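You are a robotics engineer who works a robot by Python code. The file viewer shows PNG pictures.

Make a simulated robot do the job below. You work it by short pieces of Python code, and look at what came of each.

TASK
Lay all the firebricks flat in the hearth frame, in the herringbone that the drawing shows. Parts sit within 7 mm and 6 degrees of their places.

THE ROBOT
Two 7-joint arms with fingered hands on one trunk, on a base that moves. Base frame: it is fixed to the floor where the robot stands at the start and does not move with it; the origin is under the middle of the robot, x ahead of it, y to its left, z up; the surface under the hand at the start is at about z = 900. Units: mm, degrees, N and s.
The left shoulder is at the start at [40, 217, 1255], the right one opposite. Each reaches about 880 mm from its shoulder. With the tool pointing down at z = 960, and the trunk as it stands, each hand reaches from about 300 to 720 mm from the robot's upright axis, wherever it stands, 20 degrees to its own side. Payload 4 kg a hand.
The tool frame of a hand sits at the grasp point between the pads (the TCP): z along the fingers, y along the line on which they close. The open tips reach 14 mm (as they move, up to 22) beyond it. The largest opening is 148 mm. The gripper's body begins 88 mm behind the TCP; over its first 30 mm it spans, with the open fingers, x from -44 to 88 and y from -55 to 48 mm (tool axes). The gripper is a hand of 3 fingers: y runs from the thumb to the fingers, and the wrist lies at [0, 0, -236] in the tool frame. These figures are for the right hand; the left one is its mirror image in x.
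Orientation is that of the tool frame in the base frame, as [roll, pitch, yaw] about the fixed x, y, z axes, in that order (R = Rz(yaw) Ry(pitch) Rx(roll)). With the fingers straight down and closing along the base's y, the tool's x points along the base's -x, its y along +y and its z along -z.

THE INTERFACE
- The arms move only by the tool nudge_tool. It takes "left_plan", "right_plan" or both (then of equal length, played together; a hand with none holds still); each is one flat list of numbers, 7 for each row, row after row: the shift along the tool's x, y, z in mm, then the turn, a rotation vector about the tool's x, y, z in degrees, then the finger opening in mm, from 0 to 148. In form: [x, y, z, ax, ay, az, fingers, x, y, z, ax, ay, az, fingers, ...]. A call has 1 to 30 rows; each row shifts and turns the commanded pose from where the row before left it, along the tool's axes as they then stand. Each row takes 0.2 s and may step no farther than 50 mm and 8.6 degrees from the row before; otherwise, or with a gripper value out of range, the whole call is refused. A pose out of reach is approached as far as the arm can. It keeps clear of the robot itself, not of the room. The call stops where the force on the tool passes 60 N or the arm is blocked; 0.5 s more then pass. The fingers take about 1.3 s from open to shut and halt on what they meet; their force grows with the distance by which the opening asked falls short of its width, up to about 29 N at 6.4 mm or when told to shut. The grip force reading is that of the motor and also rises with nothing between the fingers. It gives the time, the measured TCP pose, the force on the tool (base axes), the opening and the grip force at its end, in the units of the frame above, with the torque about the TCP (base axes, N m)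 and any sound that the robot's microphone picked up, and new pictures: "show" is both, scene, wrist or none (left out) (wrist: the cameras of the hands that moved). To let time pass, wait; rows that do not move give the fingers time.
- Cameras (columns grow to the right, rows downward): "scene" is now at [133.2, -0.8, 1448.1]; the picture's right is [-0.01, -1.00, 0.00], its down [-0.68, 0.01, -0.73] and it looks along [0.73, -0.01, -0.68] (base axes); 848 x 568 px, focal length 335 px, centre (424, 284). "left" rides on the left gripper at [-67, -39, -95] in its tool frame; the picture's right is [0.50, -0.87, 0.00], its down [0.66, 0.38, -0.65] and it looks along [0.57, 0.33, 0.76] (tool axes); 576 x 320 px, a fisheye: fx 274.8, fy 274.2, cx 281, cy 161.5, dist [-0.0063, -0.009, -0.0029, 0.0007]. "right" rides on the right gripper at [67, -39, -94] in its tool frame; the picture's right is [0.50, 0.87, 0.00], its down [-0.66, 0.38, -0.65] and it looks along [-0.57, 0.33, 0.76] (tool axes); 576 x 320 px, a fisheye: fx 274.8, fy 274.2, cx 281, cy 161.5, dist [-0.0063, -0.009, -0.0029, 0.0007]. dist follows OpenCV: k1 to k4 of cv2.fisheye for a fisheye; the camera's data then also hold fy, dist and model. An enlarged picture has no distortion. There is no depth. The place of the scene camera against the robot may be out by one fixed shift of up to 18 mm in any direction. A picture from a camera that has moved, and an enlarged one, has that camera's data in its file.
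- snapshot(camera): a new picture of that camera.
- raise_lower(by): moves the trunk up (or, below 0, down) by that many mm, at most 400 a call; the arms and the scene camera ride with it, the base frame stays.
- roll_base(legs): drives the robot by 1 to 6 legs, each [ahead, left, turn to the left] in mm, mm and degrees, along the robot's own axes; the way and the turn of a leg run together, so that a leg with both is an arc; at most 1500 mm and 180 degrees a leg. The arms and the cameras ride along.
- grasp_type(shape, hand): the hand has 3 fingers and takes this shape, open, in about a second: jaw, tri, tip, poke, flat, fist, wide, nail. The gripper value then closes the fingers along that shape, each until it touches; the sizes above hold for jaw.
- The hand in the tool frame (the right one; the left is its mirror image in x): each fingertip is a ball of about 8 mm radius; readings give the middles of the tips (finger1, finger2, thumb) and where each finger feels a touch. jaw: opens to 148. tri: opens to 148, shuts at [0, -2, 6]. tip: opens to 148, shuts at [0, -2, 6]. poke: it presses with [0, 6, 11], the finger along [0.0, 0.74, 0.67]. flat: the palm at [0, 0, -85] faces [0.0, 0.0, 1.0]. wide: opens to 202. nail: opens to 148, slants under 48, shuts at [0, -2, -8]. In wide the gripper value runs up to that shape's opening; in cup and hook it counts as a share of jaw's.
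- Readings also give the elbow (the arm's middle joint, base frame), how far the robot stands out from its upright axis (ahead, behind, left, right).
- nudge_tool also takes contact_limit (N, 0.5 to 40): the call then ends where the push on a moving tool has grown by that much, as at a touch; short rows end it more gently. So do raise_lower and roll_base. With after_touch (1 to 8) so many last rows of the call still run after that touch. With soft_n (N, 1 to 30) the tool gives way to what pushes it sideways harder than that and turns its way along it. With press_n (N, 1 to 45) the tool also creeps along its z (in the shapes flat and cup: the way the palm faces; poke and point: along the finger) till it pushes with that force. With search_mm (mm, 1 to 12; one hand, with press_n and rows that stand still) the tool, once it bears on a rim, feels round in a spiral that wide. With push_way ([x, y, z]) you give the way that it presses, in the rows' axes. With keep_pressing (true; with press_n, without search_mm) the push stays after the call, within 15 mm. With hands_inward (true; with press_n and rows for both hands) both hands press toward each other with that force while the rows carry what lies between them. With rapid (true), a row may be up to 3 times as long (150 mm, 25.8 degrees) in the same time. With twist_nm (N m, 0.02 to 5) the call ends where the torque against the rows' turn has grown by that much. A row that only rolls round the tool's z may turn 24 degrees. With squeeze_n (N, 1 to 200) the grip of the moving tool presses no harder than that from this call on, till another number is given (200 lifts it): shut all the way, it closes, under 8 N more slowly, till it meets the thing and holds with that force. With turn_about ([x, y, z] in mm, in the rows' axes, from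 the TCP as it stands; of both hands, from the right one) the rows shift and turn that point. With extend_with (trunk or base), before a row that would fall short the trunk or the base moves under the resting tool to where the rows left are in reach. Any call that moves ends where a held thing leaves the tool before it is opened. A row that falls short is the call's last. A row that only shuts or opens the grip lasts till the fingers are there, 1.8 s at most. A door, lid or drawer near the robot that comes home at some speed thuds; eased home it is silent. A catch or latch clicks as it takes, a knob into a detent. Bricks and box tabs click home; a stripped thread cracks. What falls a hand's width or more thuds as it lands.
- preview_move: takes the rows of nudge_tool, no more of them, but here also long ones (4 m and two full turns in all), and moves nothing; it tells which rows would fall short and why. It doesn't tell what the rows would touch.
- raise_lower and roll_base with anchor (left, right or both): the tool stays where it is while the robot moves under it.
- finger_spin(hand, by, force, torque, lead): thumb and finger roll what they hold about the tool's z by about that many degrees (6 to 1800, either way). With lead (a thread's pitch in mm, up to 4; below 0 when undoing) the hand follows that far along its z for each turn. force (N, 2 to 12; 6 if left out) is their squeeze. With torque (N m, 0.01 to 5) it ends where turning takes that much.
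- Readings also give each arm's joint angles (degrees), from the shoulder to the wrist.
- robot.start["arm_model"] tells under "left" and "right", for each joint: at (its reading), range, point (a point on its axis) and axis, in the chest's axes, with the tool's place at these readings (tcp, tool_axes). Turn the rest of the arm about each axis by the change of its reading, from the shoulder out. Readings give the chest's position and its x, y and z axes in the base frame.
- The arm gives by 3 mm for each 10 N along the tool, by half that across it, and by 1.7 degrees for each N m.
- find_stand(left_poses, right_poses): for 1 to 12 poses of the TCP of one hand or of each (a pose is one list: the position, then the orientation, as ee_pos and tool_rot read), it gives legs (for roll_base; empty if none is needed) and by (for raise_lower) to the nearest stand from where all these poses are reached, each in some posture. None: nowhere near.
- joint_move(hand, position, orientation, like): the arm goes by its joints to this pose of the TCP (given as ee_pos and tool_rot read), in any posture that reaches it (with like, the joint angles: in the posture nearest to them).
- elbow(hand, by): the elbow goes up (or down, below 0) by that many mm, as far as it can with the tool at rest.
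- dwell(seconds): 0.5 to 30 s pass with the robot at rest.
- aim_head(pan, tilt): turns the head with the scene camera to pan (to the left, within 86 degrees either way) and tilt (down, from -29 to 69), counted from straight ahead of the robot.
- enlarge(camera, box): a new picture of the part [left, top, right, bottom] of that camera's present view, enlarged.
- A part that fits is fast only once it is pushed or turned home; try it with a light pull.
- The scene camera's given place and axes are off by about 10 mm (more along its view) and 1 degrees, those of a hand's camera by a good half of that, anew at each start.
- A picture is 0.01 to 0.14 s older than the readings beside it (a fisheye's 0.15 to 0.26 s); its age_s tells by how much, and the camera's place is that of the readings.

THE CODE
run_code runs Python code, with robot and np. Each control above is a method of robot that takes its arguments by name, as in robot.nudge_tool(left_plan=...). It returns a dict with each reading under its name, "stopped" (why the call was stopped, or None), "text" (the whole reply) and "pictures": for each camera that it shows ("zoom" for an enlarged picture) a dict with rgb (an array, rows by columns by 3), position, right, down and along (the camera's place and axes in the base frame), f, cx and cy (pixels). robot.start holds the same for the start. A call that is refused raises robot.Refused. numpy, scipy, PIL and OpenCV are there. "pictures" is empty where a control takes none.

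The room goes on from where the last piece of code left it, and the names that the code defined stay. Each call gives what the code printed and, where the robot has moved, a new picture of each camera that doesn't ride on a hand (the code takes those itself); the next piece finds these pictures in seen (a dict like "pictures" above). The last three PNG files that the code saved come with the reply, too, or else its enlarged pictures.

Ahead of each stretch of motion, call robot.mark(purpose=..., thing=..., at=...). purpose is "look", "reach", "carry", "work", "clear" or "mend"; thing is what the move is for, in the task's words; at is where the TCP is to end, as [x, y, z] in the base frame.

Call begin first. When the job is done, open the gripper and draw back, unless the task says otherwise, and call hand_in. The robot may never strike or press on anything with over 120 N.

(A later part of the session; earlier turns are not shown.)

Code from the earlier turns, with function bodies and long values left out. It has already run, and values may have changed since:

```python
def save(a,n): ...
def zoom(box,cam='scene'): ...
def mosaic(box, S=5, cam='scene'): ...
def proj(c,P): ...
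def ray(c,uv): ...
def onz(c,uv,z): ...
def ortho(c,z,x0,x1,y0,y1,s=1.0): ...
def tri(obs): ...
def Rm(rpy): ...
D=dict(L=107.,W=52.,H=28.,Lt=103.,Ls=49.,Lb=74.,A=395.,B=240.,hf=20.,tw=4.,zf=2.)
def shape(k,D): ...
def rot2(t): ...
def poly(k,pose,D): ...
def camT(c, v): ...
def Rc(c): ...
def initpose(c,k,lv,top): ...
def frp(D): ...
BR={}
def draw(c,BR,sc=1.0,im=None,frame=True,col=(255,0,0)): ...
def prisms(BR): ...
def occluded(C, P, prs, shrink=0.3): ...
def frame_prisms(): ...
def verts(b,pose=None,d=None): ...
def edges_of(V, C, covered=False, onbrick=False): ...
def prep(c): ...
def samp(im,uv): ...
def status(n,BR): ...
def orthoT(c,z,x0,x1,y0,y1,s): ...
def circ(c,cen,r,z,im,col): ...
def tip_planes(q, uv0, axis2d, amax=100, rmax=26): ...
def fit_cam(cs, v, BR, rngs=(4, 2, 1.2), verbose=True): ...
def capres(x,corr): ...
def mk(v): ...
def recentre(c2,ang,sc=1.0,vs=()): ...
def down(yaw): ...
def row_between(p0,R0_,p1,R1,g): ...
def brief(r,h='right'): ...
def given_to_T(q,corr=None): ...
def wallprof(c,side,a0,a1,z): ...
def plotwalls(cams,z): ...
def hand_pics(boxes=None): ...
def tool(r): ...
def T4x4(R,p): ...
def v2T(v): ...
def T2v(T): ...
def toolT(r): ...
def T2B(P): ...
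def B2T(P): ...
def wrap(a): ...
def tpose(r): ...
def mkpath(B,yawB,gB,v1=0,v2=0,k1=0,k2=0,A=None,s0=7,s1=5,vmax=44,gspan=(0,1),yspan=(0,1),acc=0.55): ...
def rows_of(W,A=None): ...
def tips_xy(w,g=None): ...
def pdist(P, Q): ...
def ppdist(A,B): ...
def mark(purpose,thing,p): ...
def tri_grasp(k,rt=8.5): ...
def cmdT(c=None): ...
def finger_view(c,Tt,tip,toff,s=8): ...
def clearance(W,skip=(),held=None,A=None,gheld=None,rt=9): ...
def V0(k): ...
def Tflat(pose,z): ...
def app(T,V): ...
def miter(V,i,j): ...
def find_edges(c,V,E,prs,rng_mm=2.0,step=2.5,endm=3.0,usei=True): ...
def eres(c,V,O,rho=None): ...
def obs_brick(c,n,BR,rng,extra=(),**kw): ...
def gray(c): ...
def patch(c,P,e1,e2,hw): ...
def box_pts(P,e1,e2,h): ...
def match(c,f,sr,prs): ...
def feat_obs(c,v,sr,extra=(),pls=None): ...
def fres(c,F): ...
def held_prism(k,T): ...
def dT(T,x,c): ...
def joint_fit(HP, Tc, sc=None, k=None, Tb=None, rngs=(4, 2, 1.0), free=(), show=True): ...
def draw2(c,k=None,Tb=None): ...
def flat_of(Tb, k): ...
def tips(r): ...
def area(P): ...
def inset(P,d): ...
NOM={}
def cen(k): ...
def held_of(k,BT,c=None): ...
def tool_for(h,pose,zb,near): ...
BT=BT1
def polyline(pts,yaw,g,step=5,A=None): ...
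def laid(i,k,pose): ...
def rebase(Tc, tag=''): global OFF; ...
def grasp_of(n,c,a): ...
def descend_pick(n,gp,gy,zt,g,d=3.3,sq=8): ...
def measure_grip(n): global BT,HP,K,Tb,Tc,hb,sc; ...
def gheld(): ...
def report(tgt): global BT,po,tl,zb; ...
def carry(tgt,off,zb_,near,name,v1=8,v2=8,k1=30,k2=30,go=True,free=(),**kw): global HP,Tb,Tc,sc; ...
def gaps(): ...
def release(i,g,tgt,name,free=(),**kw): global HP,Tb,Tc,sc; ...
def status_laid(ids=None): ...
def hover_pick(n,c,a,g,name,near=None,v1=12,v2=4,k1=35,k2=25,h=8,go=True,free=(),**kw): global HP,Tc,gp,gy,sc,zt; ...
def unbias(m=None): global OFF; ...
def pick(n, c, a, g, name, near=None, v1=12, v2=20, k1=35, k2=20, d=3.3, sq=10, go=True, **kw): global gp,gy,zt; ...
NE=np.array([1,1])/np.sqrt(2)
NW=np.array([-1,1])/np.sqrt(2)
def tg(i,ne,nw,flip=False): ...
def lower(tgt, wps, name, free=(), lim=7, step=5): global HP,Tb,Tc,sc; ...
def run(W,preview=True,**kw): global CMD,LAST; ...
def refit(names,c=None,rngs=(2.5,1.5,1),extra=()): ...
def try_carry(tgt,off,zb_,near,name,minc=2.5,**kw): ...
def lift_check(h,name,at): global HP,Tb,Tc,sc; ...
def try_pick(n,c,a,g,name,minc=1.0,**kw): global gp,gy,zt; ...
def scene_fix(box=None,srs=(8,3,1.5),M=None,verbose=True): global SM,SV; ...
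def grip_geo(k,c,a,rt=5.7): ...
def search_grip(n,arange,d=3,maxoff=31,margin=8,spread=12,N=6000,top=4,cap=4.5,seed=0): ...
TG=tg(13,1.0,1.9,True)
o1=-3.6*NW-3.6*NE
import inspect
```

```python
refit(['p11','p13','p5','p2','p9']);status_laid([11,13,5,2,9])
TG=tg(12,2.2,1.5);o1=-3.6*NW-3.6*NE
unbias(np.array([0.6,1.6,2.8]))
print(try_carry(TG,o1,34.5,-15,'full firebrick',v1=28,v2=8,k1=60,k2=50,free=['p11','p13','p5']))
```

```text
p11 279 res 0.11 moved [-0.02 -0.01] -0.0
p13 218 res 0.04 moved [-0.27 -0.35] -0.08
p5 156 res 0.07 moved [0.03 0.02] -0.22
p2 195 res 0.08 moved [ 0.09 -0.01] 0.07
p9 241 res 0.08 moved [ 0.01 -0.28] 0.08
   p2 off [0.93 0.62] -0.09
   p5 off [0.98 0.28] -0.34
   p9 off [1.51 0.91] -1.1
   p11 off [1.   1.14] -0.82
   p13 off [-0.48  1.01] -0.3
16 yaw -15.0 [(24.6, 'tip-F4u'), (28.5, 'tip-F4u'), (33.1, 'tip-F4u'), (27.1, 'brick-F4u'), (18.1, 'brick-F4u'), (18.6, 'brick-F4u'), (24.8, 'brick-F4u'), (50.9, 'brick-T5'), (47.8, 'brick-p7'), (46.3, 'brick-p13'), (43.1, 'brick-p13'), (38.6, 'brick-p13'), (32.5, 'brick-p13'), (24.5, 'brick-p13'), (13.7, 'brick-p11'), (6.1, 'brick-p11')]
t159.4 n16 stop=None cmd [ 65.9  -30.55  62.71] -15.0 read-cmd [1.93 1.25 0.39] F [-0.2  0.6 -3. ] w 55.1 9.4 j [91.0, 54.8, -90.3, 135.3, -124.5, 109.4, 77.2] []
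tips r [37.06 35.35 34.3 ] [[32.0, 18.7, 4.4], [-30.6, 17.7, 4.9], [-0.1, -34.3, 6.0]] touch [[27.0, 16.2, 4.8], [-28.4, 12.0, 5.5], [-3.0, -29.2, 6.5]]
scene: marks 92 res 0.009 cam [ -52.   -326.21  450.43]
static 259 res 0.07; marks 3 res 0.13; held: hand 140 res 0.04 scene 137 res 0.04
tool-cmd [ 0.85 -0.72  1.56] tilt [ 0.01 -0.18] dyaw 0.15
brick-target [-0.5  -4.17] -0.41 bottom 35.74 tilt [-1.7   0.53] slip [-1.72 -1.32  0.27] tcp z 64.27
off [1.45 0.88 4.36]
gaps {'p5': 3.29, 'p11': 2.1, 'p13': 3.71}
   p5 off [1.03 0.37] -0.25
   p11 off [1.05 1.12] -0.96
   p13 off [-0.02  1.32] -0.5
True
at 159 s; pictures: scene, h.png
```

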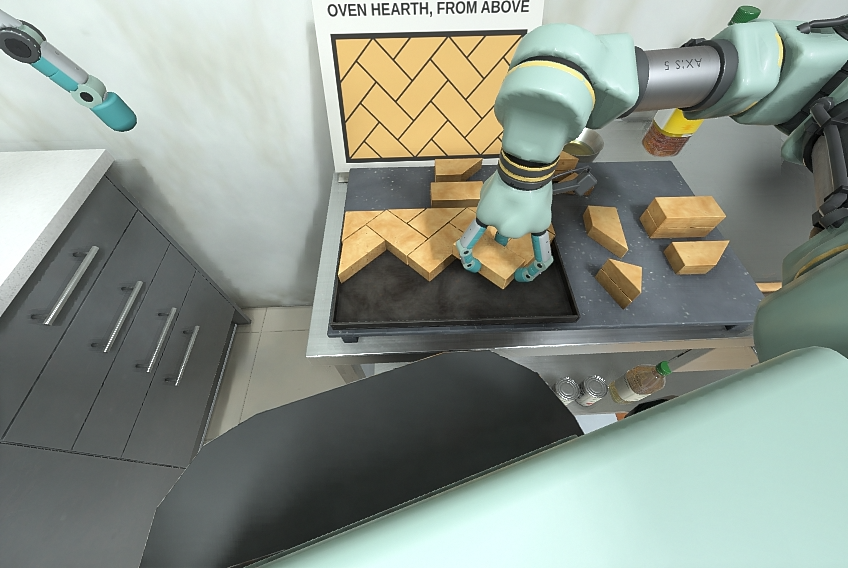

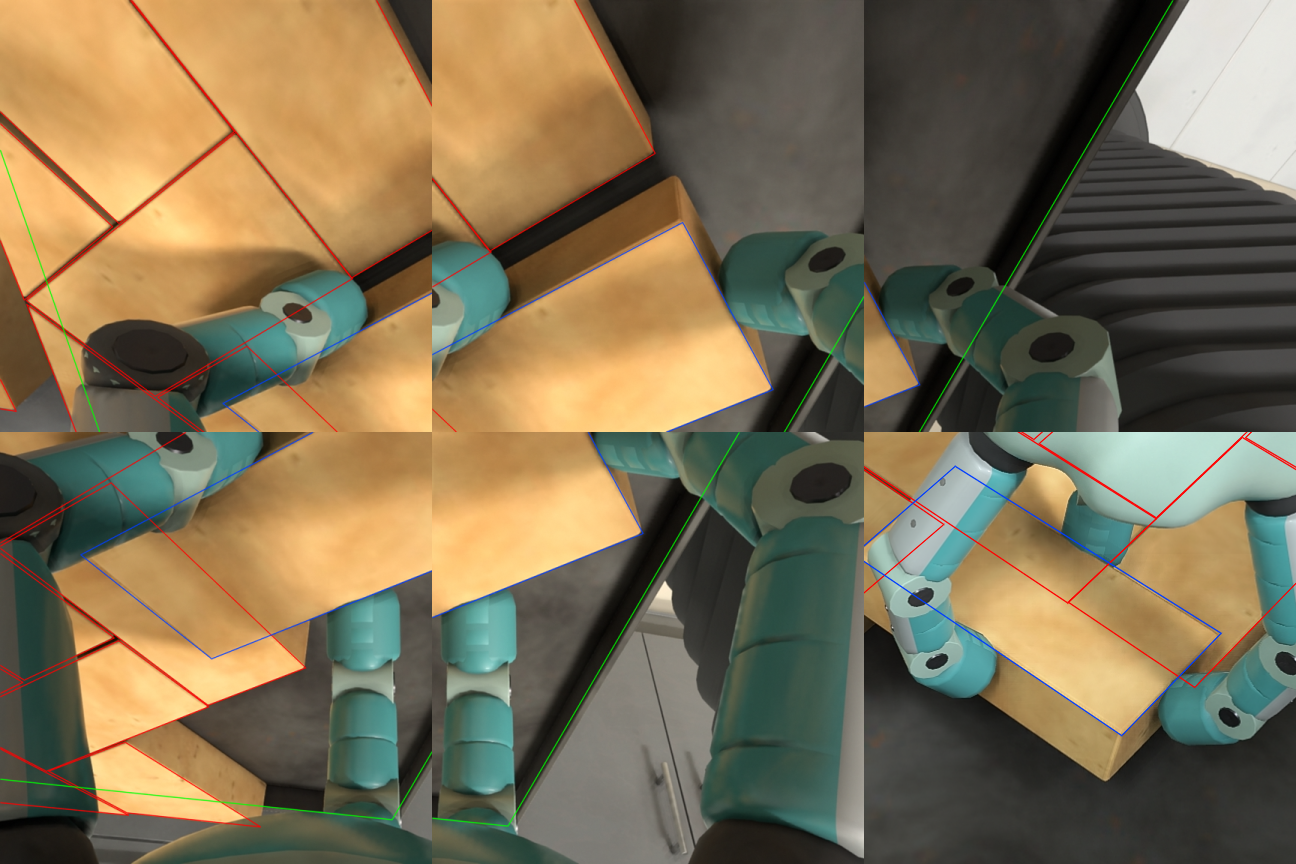

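```python
lower(TG,[(o1,62),(o1,55),(o1*0.6,48),([0,0.8],47.3)],'full firebrick',free=['p11','p13','p5'],lim=8)
```

```text
t161.2 n6 stop=None cmd [ 67.34 -26.2   47.3 ] -14.5 read-cmd [ 0.3  3.  -2.3] F [ 0.4 -2.7 -1.1] w 54.6 10.3 j [88.9, 54.7, -91.6, 133.9, -126.5, 107.7, 76.4] []
tips r [36.4  35.35 34.3 ] [[31.7, 17.9, 4.8], [-30.6, 17.7, 4.9], [-0.1, -34.3, 6.0]] touch [[28.3, 16.5, 5.1], [-28.6, 13.1, 5.2], [-2.3, -29.7, 6.6]]
scene: marks 91 res 0.01 cam [ -52.08 -327.38  450.54]
static 229 res 0.10; marks 3 res 0.12; held: hand 123 res 0.04 scene 129 res 0.04
tool-cmd [-0.89  0.31 -0.31] tilt [ 0.12 -0.21] dyaw 0.22
brick-target [-0.84  0.57] 0.3 bottom 18.08 tilt [-1.43  0.92] slip [0.16 0.49 0.35] tcp z 46.99
off [0.56 1.19 4.04]
gaps {'p5': 0.47, 'p11': -0.62, 'p13': -0.47}
   p5 off [1.12 0.46] -0.21
   p11 off [0.59 1.8 ] -0.49
   p13 off [-0.42  0.98] -0.41
at 161 s; pictures: scene, h.png
```

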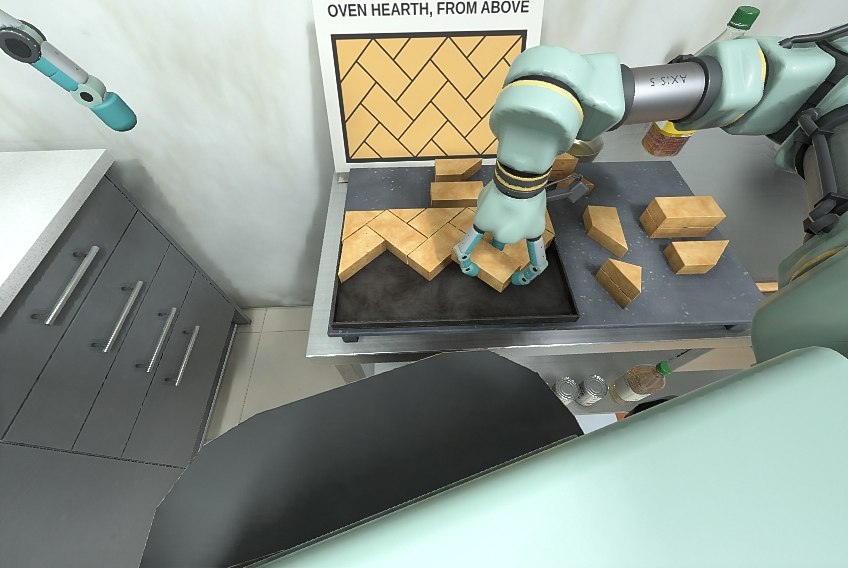

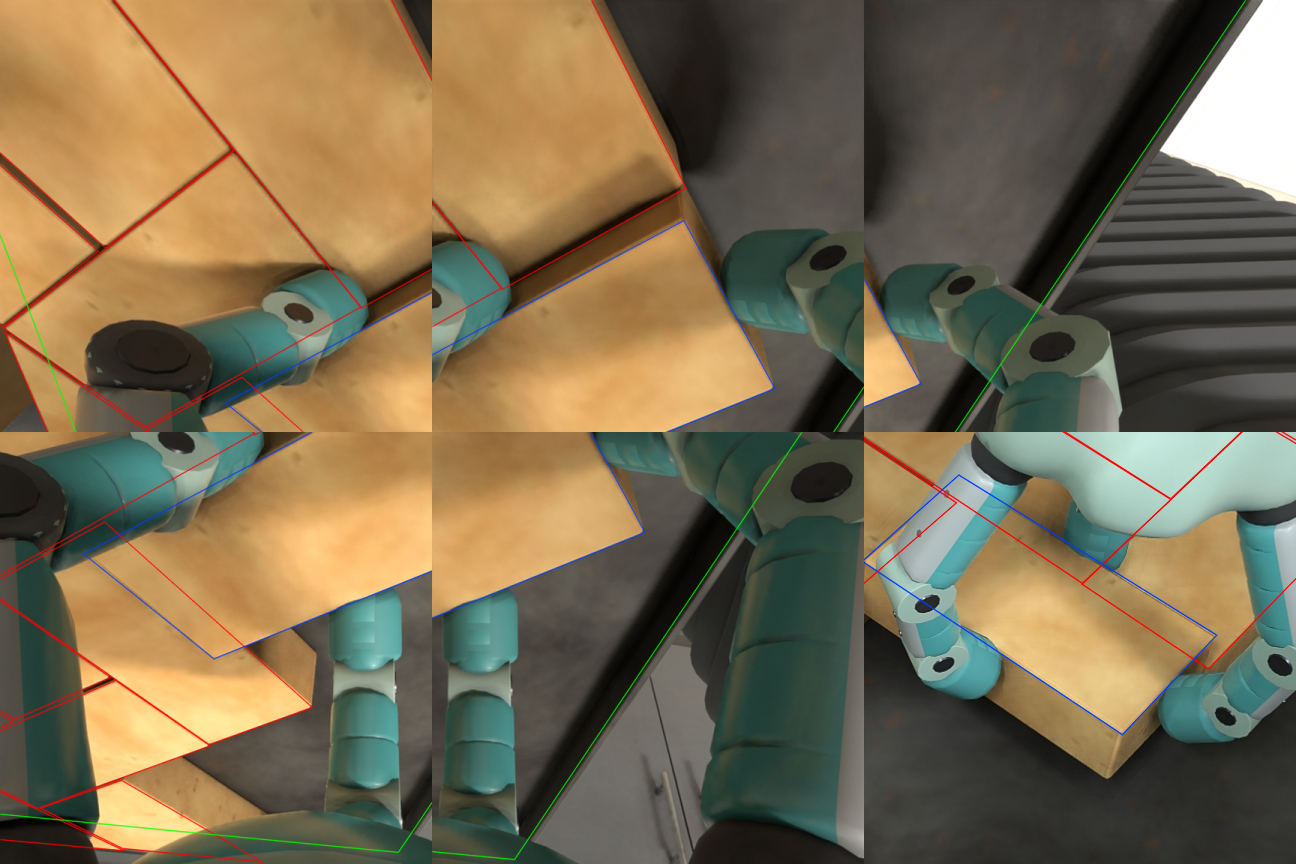

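```python
release(12,70,TG,'full firebrick',free=['p11','p13','p5'])
```

```text
t162.9 n1 stop=None cmd [ 66.44 -25.89  46.99] -14.5 read-cmd [ 0.58  3.34 -3.19] F [0.1 1.2 1.4] w 72.9 0.0 j [88.8, 54.7, -91.6, 133.9, -126.7, 107.5, 76.3] []
tips r [41.91 42.38 46.3 ] [[36.5, 20.6, 4.8], [-36.7, 21.2, 6.7], [-0.3, -46.3, 6.2]] touch [None, None, [-0.3, -49.9, 14.1]]
scene: marks 91 res 0.009 cam [ -52.2  -326.62  450.51]
static 341 res 0.08; marks 3 res 0.17; held: hand 181 res 0.03 scene 153 res 0.10
tool-cmd [-0.19  1.64 -0.96] tilt [ 0.02 -0.08] dyaw 0.35
fell 14.1 shift [ 0.85 -1.06] -0.25 z 4.0 tilt [-0.74 -0.19]
off [0.37 2.83 3.08]
   p5 off [1.35 0.69] -0.13
   p11 off [0.5  1.76] -0.39
   p13 off [-0.51  0.93] -0.35
   p12 off [0.5  2.13] 0.05
at 163 s; pictures: scene, h.png
```

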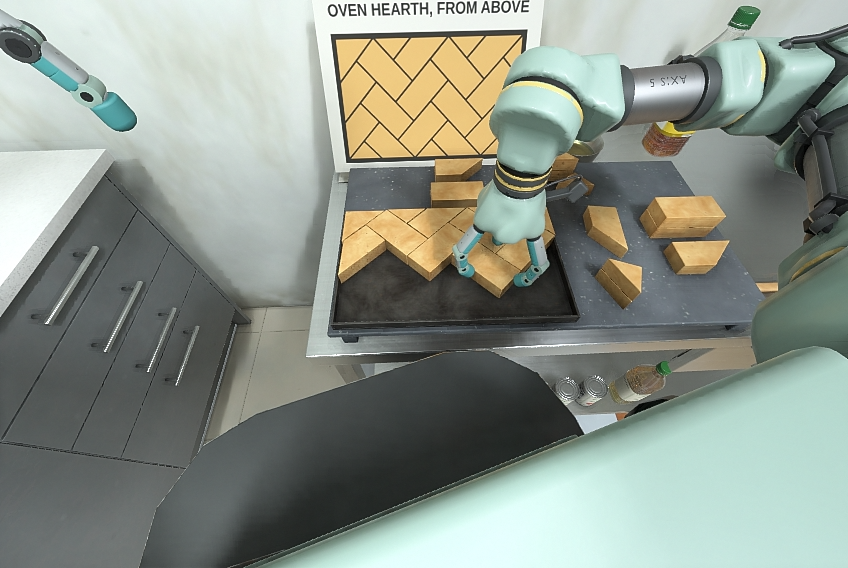

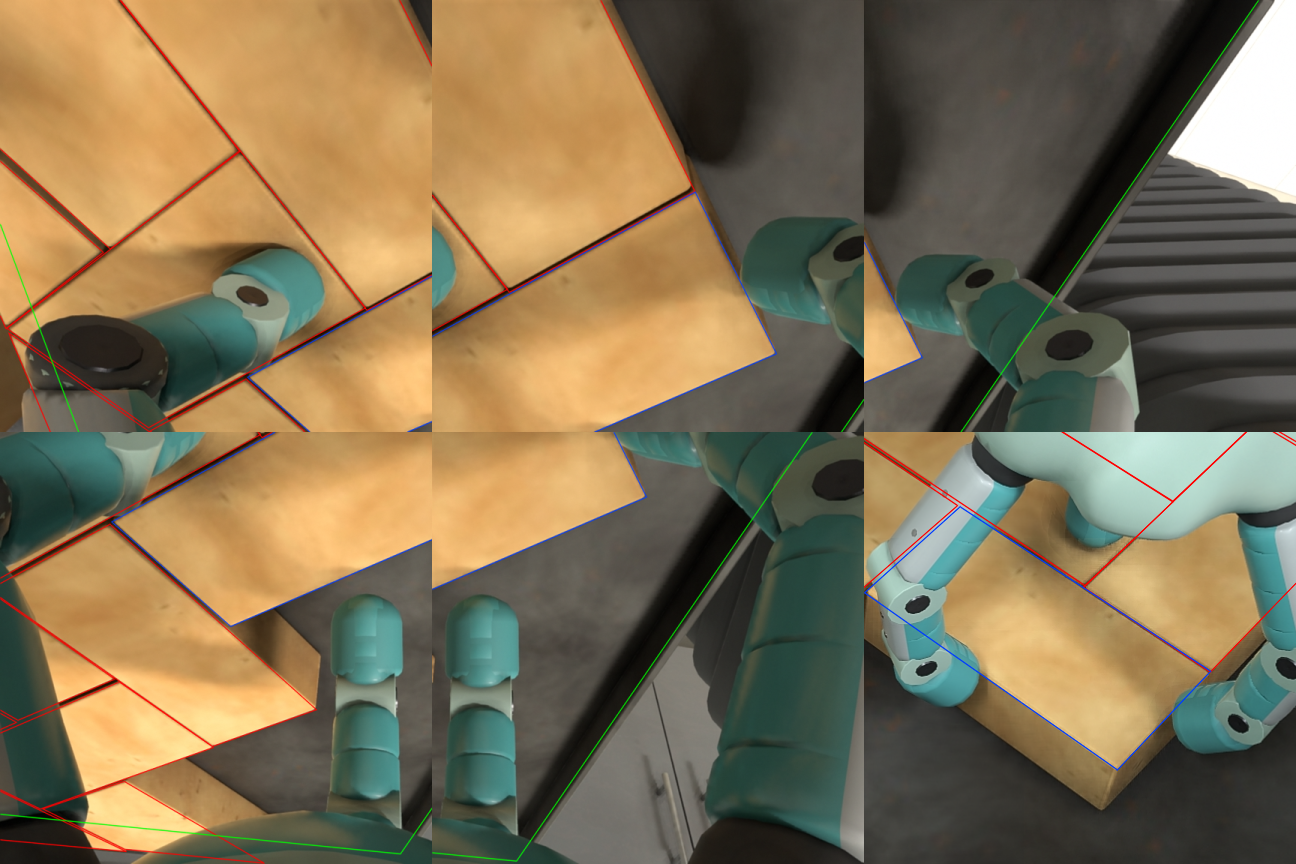

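```python
print(try_pick('F4u',[15.2,0],120,78,'full firebrick',near=30,k1=45,k2=35,v1=12,v2=26,d=2.6,minc=-0.5))
```

```text
16 yaw 30.1 [(3.3, 'tip-p5'), (14.1, 'tip-p5'), (25.7, 'tip-p12'), (34.1, 'tip-p12'), (40.8, 'tip-p12'), (32.3, 'tip-S4u'), (36.0, 'tip-S4u'), (41.9, 'tip-S4u'), (36.3, 'tip-F4u'), (33.2, 'tip-F4u'), (30.9, 'tip-F4u'), (26.8, 'tip-F4u'), (21.1, 'tip-F4u'), (9.7, 'tip-F4u'), (4.3, 'tip-F4u'), (4.0, 'tip-F4u')] at grip: others [(17.1, 'tip-F4l')] own [13.  16.5 16.5]
t167.2 n16 stop=None cmd [419.5   72.33  53.78] 30.1 read-cmd [ 0.78  2.84 -0.38] F [ 0.3 -0.6  0.5] w 77.4 0.1 j [96.7, 90.2, -97.5, 93.4, -124.9, 108.6, -44.6] []
t168.7 n1 stop=None cmd [419.5   72.33  53.78] 30.1 read-cmd [ 0.76  3.25 -0.18] F [0.5 0.  0.5] w 56.4 9.8 j [96.7, 90.1, -97.4, 93.4, -124.9, 108.6, -44.6] []
tips r [39.65 35.06 34.91] [[34.3, 19.9, 5.6], [-29.9, 18.3, 6.3], [0.7, -34.9, 6.1]] touch [[28.9, 16.9, 5.8], [-27.1, 13.8, 6.1], [-2.9, -28.4, 5.8]]
scene: marks 96 res 0.008 cam [ -50.33 -326.8   450.5 ]
static 365 res 0.14; marks 3 res 0.44; held: hand 138 res 0.07 scene 155 res 0.05
tool-cmd [-1.24  1.46  1.58] tilt [-0.03 -0.26] dyaw 0.07
brick moved [-1.14 -0.44] -0.08 z 0.4 tilt [-0.01 -0.47] depth 1.41
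off [-0.64  3.26  2.98]
True
at 169 s; pictures: scene, h.png
```

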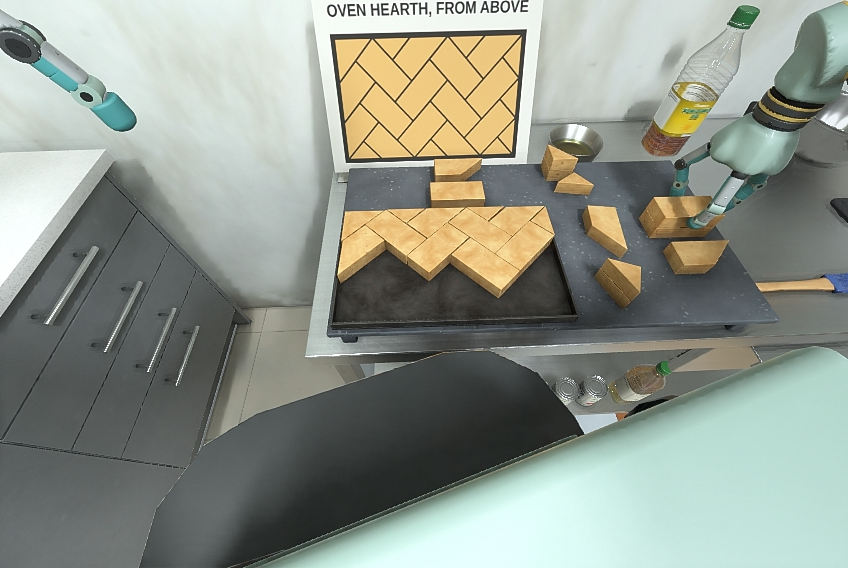

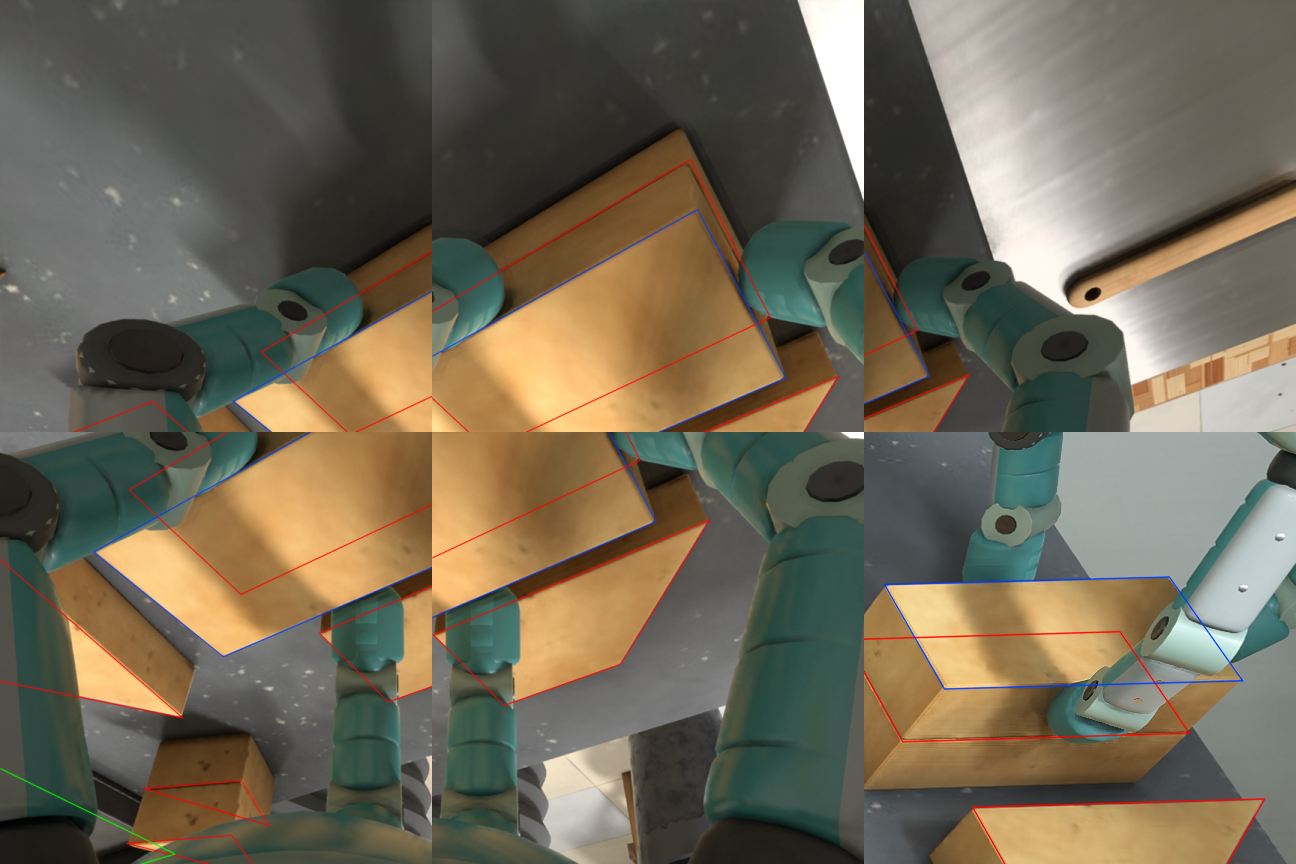

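```python
refit(['p11','p12','p2','p9','p1']);status_laid([11,12,1,2,9])
```

```text
p11 206 res 0.11 moved [0.07 0.13] -0.02
p12 241 res 0.14 moved [ 0.14 -0.09] -0.12
p2 179 res 0.06 moved [ 0.12 -0.08] -0.05
p9 241 res 0.08 moved [0.   0.01] 0.0
p1 143 res 0.02 moved [-0.    0.01] 0.0
   p1 off [-0.65 -1.47] -0.1
   p2 off [1.05 0.54] -0.14
   p9 off [1.52 0.92] -1.1
   p11 off [0.57 1.88] -0.41
   p12 off [0.64 2.04] -0.06
at 169 s; pictures: none, as the robot has not moved
```

```python
TG=tg(10,2.5,1.2,True);o1=-3.6*NW-3.6*NE
print('top in tool z',round(app(BT,np.r_[cen(K),D['H']])[2],2))
P,y=tool_for(held_of(K,BT),TG+np.r_[o1,0],35,-15);print(P,y)
lift_check(10,'full firebrick',P)
```

```text
top in tool z 4.6
[-75.49 -29.52  64.79] -14.851940030264359
t169.8 n2 stop=None cmd [418.26  73.79  65.36] 30.1 read-cmd [ 2.62  2.82 -2.16] F [-0.5  0.7 -2.4] w 56.8 9.6 j [97.4, 90.2, -96.3, 93.6, -126.2, 111.3, -45.9] []
tips r [39.44 35.12 33.21] [[34.4, 19.3, 4.5], [-30.1, 18.1, 4.5], [0.6, -33.2, 5.5]] touch [[29.0, 17.4, 4.8], [-28.1, 12.8, 4.4], [-3.1, -28.6, 5.2]]
scene: marks 97 res 0.009 cam [ -50.06 -326.71  450.47]
static 338 res 0.08; marks 5 res 0.59; held: hand 111 res 0.06 scene 208 res 0.09
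tool-cmd [ 0.96 -1.53 -0.77] tilt [0.11 0.16] dyaw 0.08
brick-target [-1.12 -1.63] -0.2 bottom 35.23 tilt [-0.61 -0.43] slip [-0.75 -0.68 -0.46] tcp z 64.59
off [0.33 1.73 2.22]
top in tool z 4.14
at 170 s; pictures: scene, h.png
```

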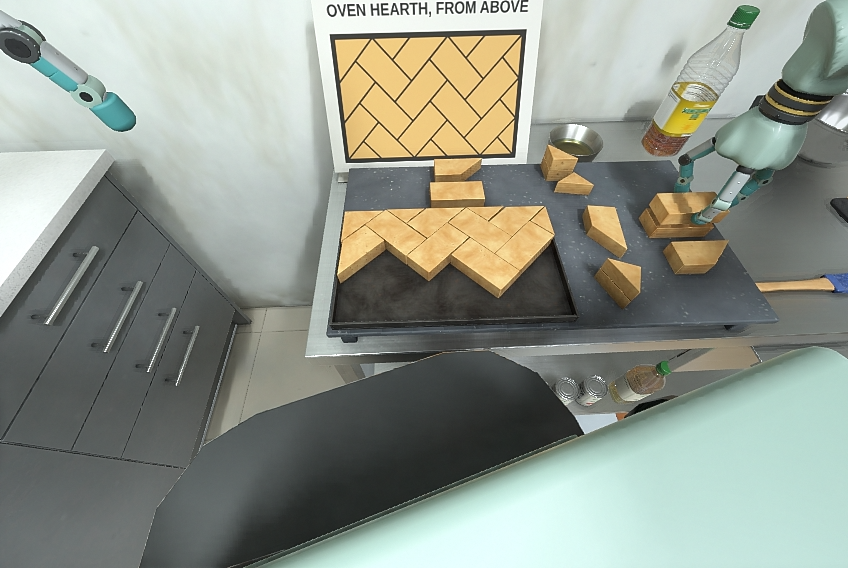

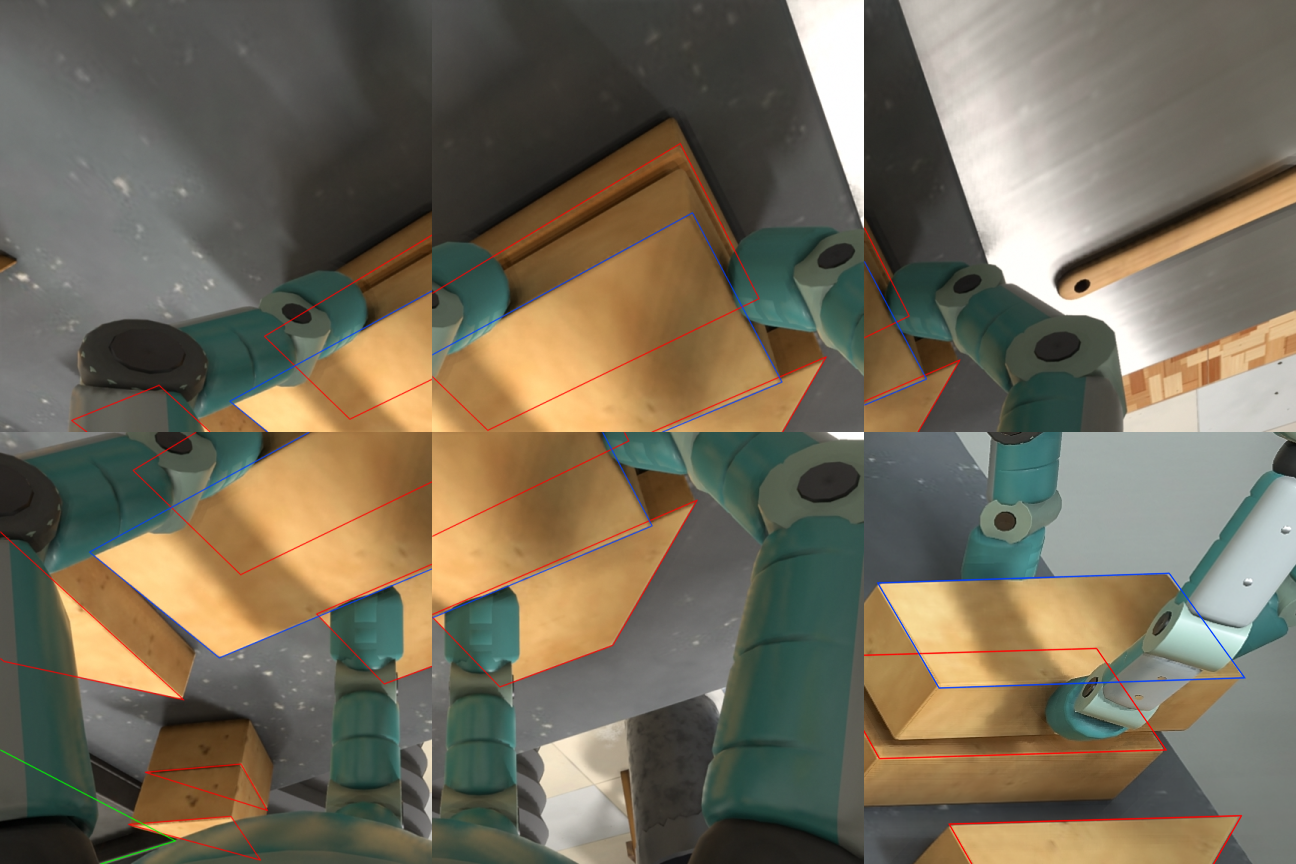

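```python
unbias(np.array([0.8,1.2,3.3]))
print(try_carry(TG,o1,34.5,-15,'full firebrick',v1=2,v2=8,k1=40,k2=40,free=['p11','p9','p2'],s0=9))
```

```text
17 yaw -14.7 [(14.3, 'brick-F4l'), (22.8, 'brick-F4l'), (29.0, 'brick-F4l'), (33.9, 'brick-F4l'), (38.1, 'brick-F4l'), (40.6, 'brick-p8'), (31.5, 'brick-S4u'), (30.0, 'brick-S4u'), (41.1, 'brick-p13'), (40.3, 'brick-p11'), (38.5, 'brick-p11'), (35.8, 'brick-p11'), (32.3, 'brick-p11'), (27.9, 'brick-p11'), (22.2, 'brick-p11'), (13.4, 'brick-p9'), (5.9, 'brick-p9')]
t174.6 n17 stop=None cmd [-74.92 -30.34  63.83] -14.7 read-cmd [ 1.42  1.47 -1.43] F [ 0.5 -0.3 -2. ] w 56.0 10.3 j [85.2, 29.7, -82.9, 121.9, -131.2, 118.6, 83.3] []
tips r [38.31 34.86 34.  ] [[32.8, 19.8, 4.9], [-30.6, 16.7, 5.8], [-0.5, -34.0, 5.9]] touch [[28.2, 15.7, 6.0], [-28.2, 12.3, 6.9], [-2.7, -30.4, 6.1]]
scene: marks 67 res 0.016 cam [ -53.16 -325.94  449.97]
static 226 res 0.04; marks 1 res 0.08; held: hand 141 res 0.03 scene 131 res 0.10
tool-cmd [0.13 0.37 0.83] tilt [0.32 0.09] dyaw 0.23
brick-target [ 0.39 -3.48] 0.21 bottom 35.27 tilt [-0.7   0.61] slip [-0.11 -1.27  0.01] tcp z 64.66
off [0.93 1.57 4.13]
gaps {'p2': 2.37, 'p9': 1.7, 'p11': 2.57}
   p2 off [0.94 0.86] -0.17
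   p9 off [1.66 0.94] -1.27
   p11 off [0.51 1.81] -0.38
True
at 175 s; pictures: scene, h.png
```

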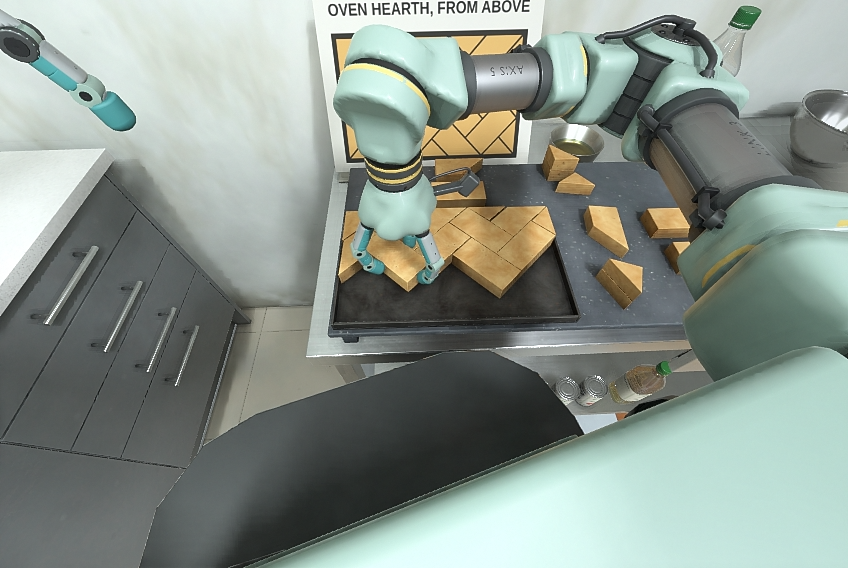

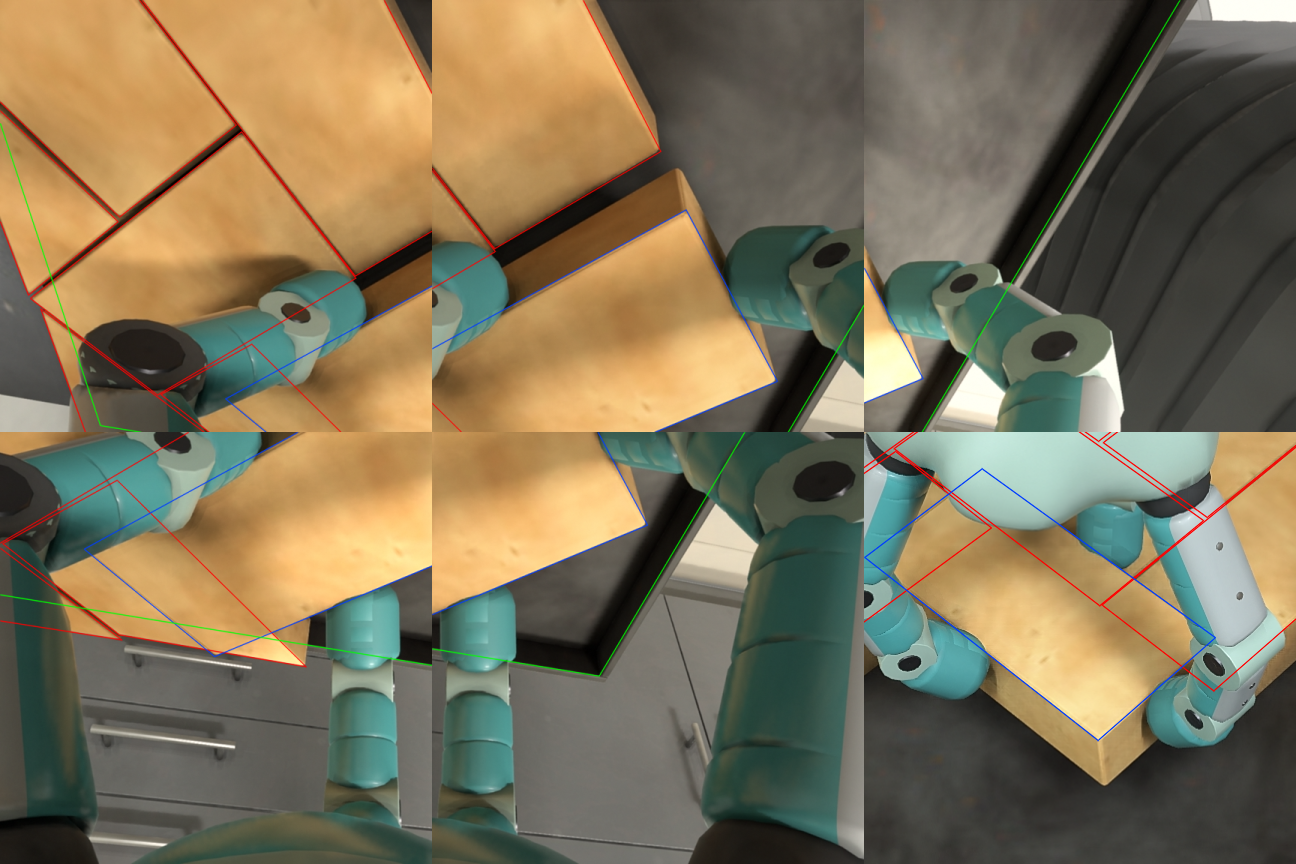

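```python
lower(TG,[(o1,62),(o1,55),(o1*0.6,48.5),([0,0.6],47.8)],'full firebrick',free=['p11','p9','p2'],lim=8)
```

```text
t176.3 n6 stop=None cmd [-75.22 -25.93  47.8 ] -14.9 read-cmd [ 2.03  1.54 -1.9 ] F [ 0.1 -0.7 -2.4] w 56.0 10.0 j [83.4, 29.8, -84.2, 121.0, -132.7, 117.0, 83.0] []
tips r [38.52 34.86 34.  ] [[33.9, 18.3, 5.4], [-30.6, 16.7, 5.8], [-0.5, -34.0, 5.9]] touch [[28.7, 15.8, 6.0], [-28.1, 12.0, 6.1], [-3.2, -29.5, 6.1]]
scene: marks 68 res 0.013 cam [ -53.16 -326.    449.98]
static 227 res 0.04; marks 1 res 0.20; held: hand 121 res 0.02 scene 130 res 0.09
tool-cmd [-0.08 -1.86 -0.4 ] tilt [0.36 0.17] dyaw 0.24
brick-target [ 0.49 -0.59] 0.03 bottom 18.93 tilt [-1.43  0.4 ] slip [ 0.38 -0.77 -0.92] tcp z 47.4
off [ 0.86 -0.28  3.73]
gaps {'p2': -0.09, 'p9': 0.32, 'p11': 0.53}
   p2 off [0.83 0.75] -0.39
   p9 off [1.52 1.29] -0.96
   p11 off [0.49 1.65] -0.23
at 176 s; pictures: scene, h.png
```

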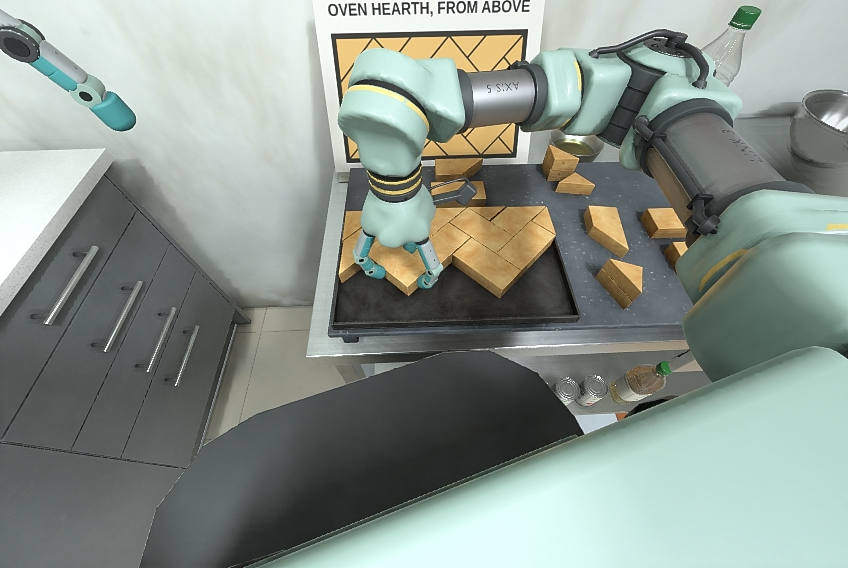

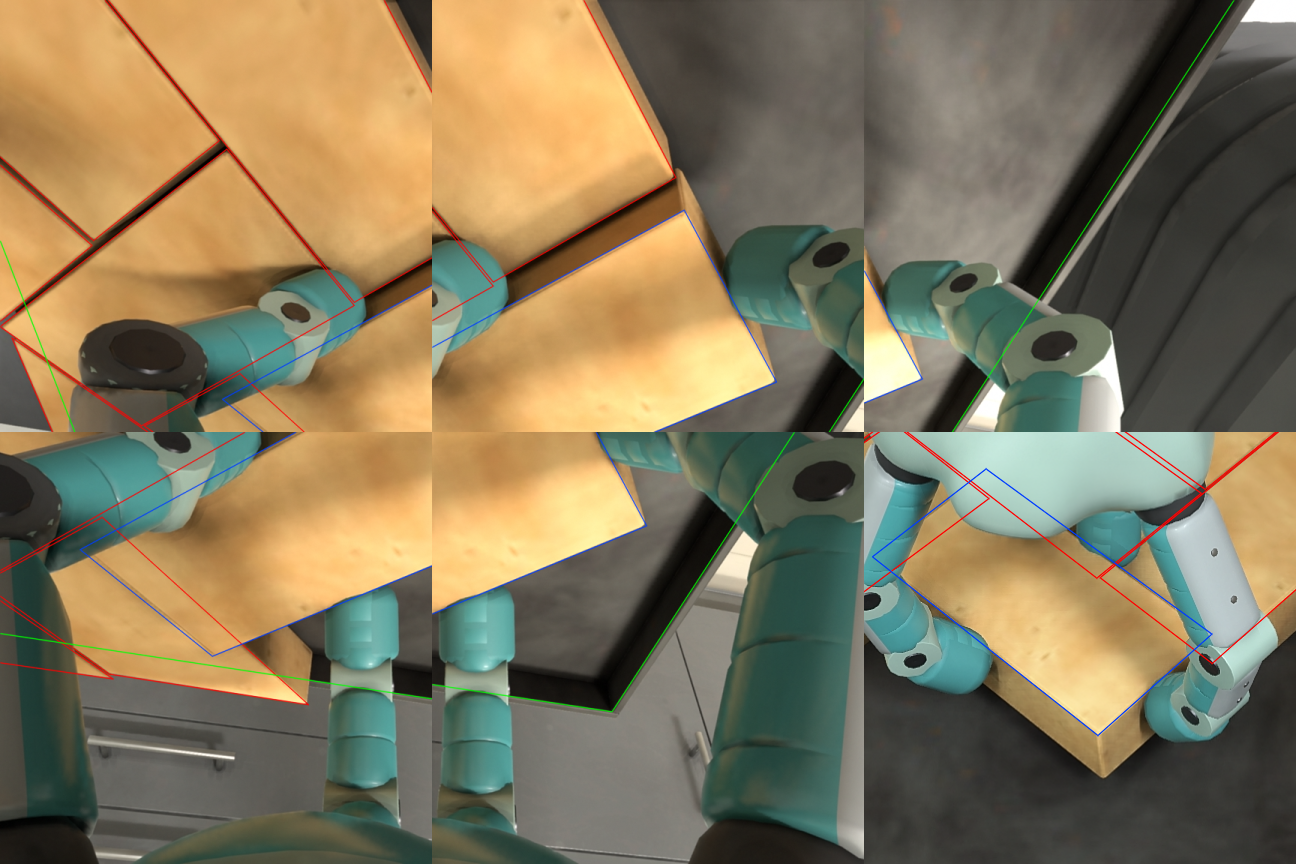

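```python
release(10,68,TG,'full firebrick',free=['p11','p9','p2'])
for k in 'ABSF': print(k,shape(k,D).round(1).tolist(),cen(k))
for i in [15,16,17,18,19,20,21,22,23,14]:
    print(i,poly({15:'B',16:'B',20:'B',18:'F',21:'F'}.get(i,'S'),NOM[i],D).round(1).tolist())
```

```text
t177.3 n1 stop=None cmd [-75.3  -27.79  47.4 ] -14.9 read-cmd [ 2.24  3.65 -1.5 ] F [ 0.1  0.1 -0.2] w 67.7 0.0 j [83.4, 29.9, -84.1, 120.9, -132.8, 117.1, 83.3] []
tips r [42.47 41.32 41.4 ] [[37.2, 20.5, 6.0], [-36.1, 20.1, 6.1], [-0.2, -41.4, 6.3]] touch None
scene: marks 65 res 0.015 cam [ -53.13 -326.21  450.03]
static 244 res 0.04; marks 1 res 0.16; held: hand 169 res 0.04 scene 167 res 0.13
tool-cmd [ 0.68  1.91 -0.19] tilt [0.42 0.01] dyaw -0.18
fell 14.8 shift [-0.37  0.31] -0.08 z 4.18 tilt [-0.65  0.14]
off [1.54 1.63 3.54]
   p2 off [1.11 1.21] 0.09
   p9 off [1.3  1.43] -0.52
   p11 off [0.55 1.63] -0.06
   p10 off [1.04 2.34] -0.05
A [[0.0, 0.0], [97.4, 0.0], [49.0, 48.4], [0.0, 48.4]] [37.93 21.55]
B [[0.0, 0.0], [0.0, 48.4], [-49.0, 48.4], [-97.4, 0.0]] [-37.93  21.55]
S [[0.0, 0.0], [47.6, 0.0], [0.0, 47.6]] [15.87 15.87]
F [[-49.2, -24.2], [49.2, -24.2], [49.2, 24.2], [-49.2, 24.2]] [0. 0.]
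15 [[-107.1, -35.3], [-141.4, -1.1], [-176.0, -35.7], [-176.0, -104.2]]
16 [[-106.1, -36.4], [-140.3, -70.7], [-105.7, -105.3], [-37.2, -105.3]]
17 [[-141.4, -71.7], [-175.1, -105.4], [-107.8, -105.4]]
18 [[-0.0, -1.1], [-69.6, -70.7], [-35.3, -105.0], [34.2, -35.4]]
19 [[-0.0, -71.7], [-33.7, -105.4], [33.7, -105.4]]
20 [[35.3, -36.4], [1.1, -70.7], [35.7, -105.3], [104.2, -105.3]]
21 [[141.4, -1.1], [71.8, -70.7], [106.1, -105.0], [175.7, -35.4]]
22 [[141.4, -71.7], [107.8, -105.4], [175.1, -105.4]]
23 [[142.4, -70.7], [176.1, -104.4], [176.1, -37.1]]
14 [[142.4, -0.0], [176.1, -33.7], [176.1, 33.7]]
at 177 s; pictures: scene, h.png
```

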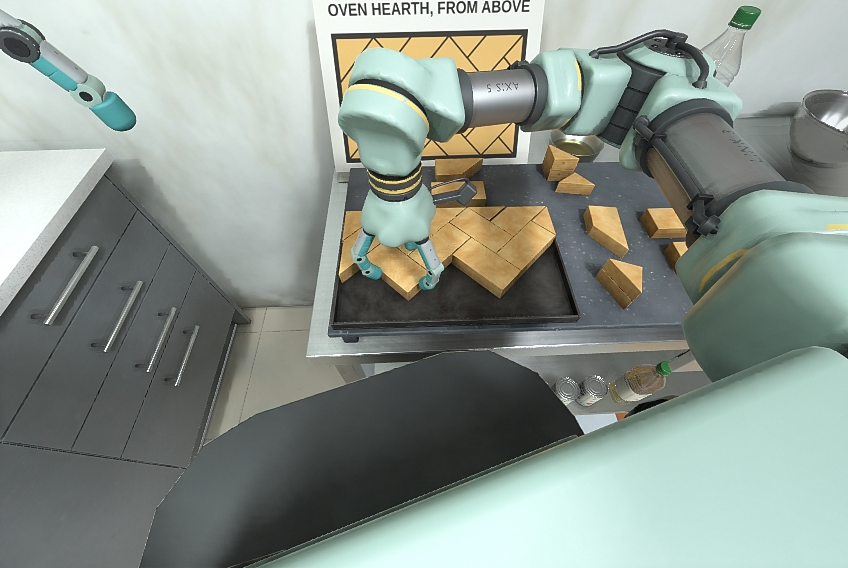

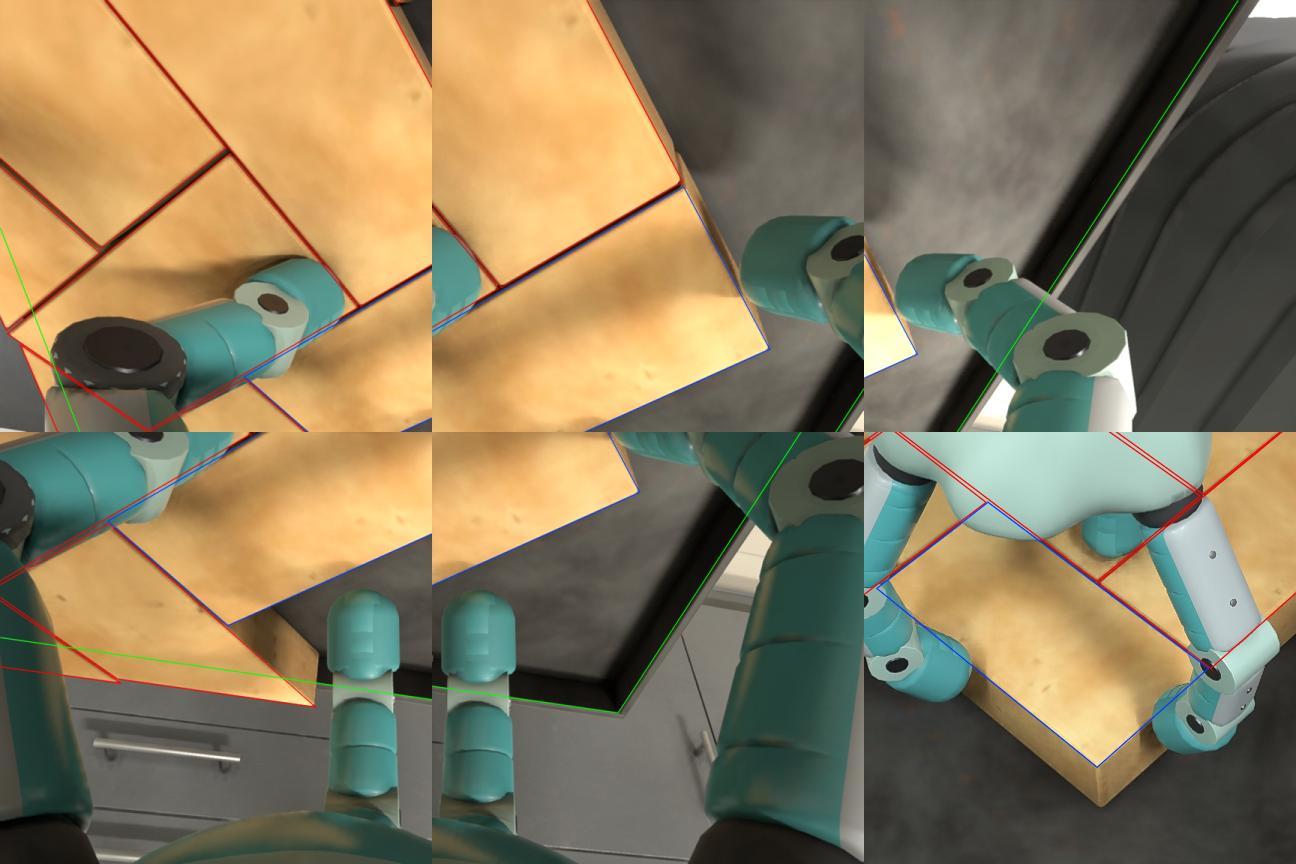

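```python
OFFM=np.array([0.5,1.9,1.6])
print(try_pick('T5',[-23.5,24.2],0,70,'cut firebrick',near=-8,k1=45,k2=45,v1=12,v2=28,d=2.8))
```

```text
16 yaw -7.7 [(4.2, 'tip-p2'), (15.1, 'tip-p2'), (26.4, 'tip-p10'), (33.9, 'tip-p10'), (39.3, 'tip-p10'), (43.1, 'tip-p11'), (45.5, 'tip-p12'), (45.8, 'tip-p13'), (43.6, 'tip-p13'), (40.0, 'tip-p13'), (37.2, 'tip-p8'), (31.9, 'tip-T5'), (22.6, 'tip-T5'), (9.7, 'tip-T5'), (4.3, 'tip-T5'), (4.0, 'tip-T5')] at grip: others [(17.8, 'tip-S3l')] own [13.  13.  19.5]
t182.0 n16 stop=None cmd [274.97  80.93  28.39] -7.7 read-cmd [0.94 2.95 0.61] F [-0.6  1.   0.2] w 69.9 0.1 j [85.5, 78.8, -90.0, 107.6, -124.5, 103.7, 21.1] []
t183.3 n1 stop=None cmd [274.97  80.93  28.39] -7.7 read-cmd [1.08 2.47 0.41] F [-0.2 -0.2 -0.3] w 49.3 9.8 j [85.4, 78.8, -90.0, 107.7, -124.5, 103.7, 21.2] []
tips r [34.67 33.98 28.9 ] [[30.1, 17.2, 6.8], [-29.7, 16.5, 5.9], [0.0, -28.9, 4.9]] touch [[24.6, 16.6, 5.6], [-23.9, 16.1, 6.4], [-0.1, -23.2, 4.3]]
scene: marks 84 res 0.011 cam [ -50.91 -326.39  450.  ]
static 314 res 0.14; marks 16 res 0.28; held: hand 237 res 0.06 scene 181 res 0.06
tool-cmd [ 0.41 -0.35  1.78] tilt [-0.42 -0.32] dyaw 0.08
brick moved [-0.48 -2.05] -0.04 z -0.14 tilt [-0.24  0.08] depth 0.89
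off [0.91 1.55 3.38]
True
at 183 s; pictures: scene, h.png
```

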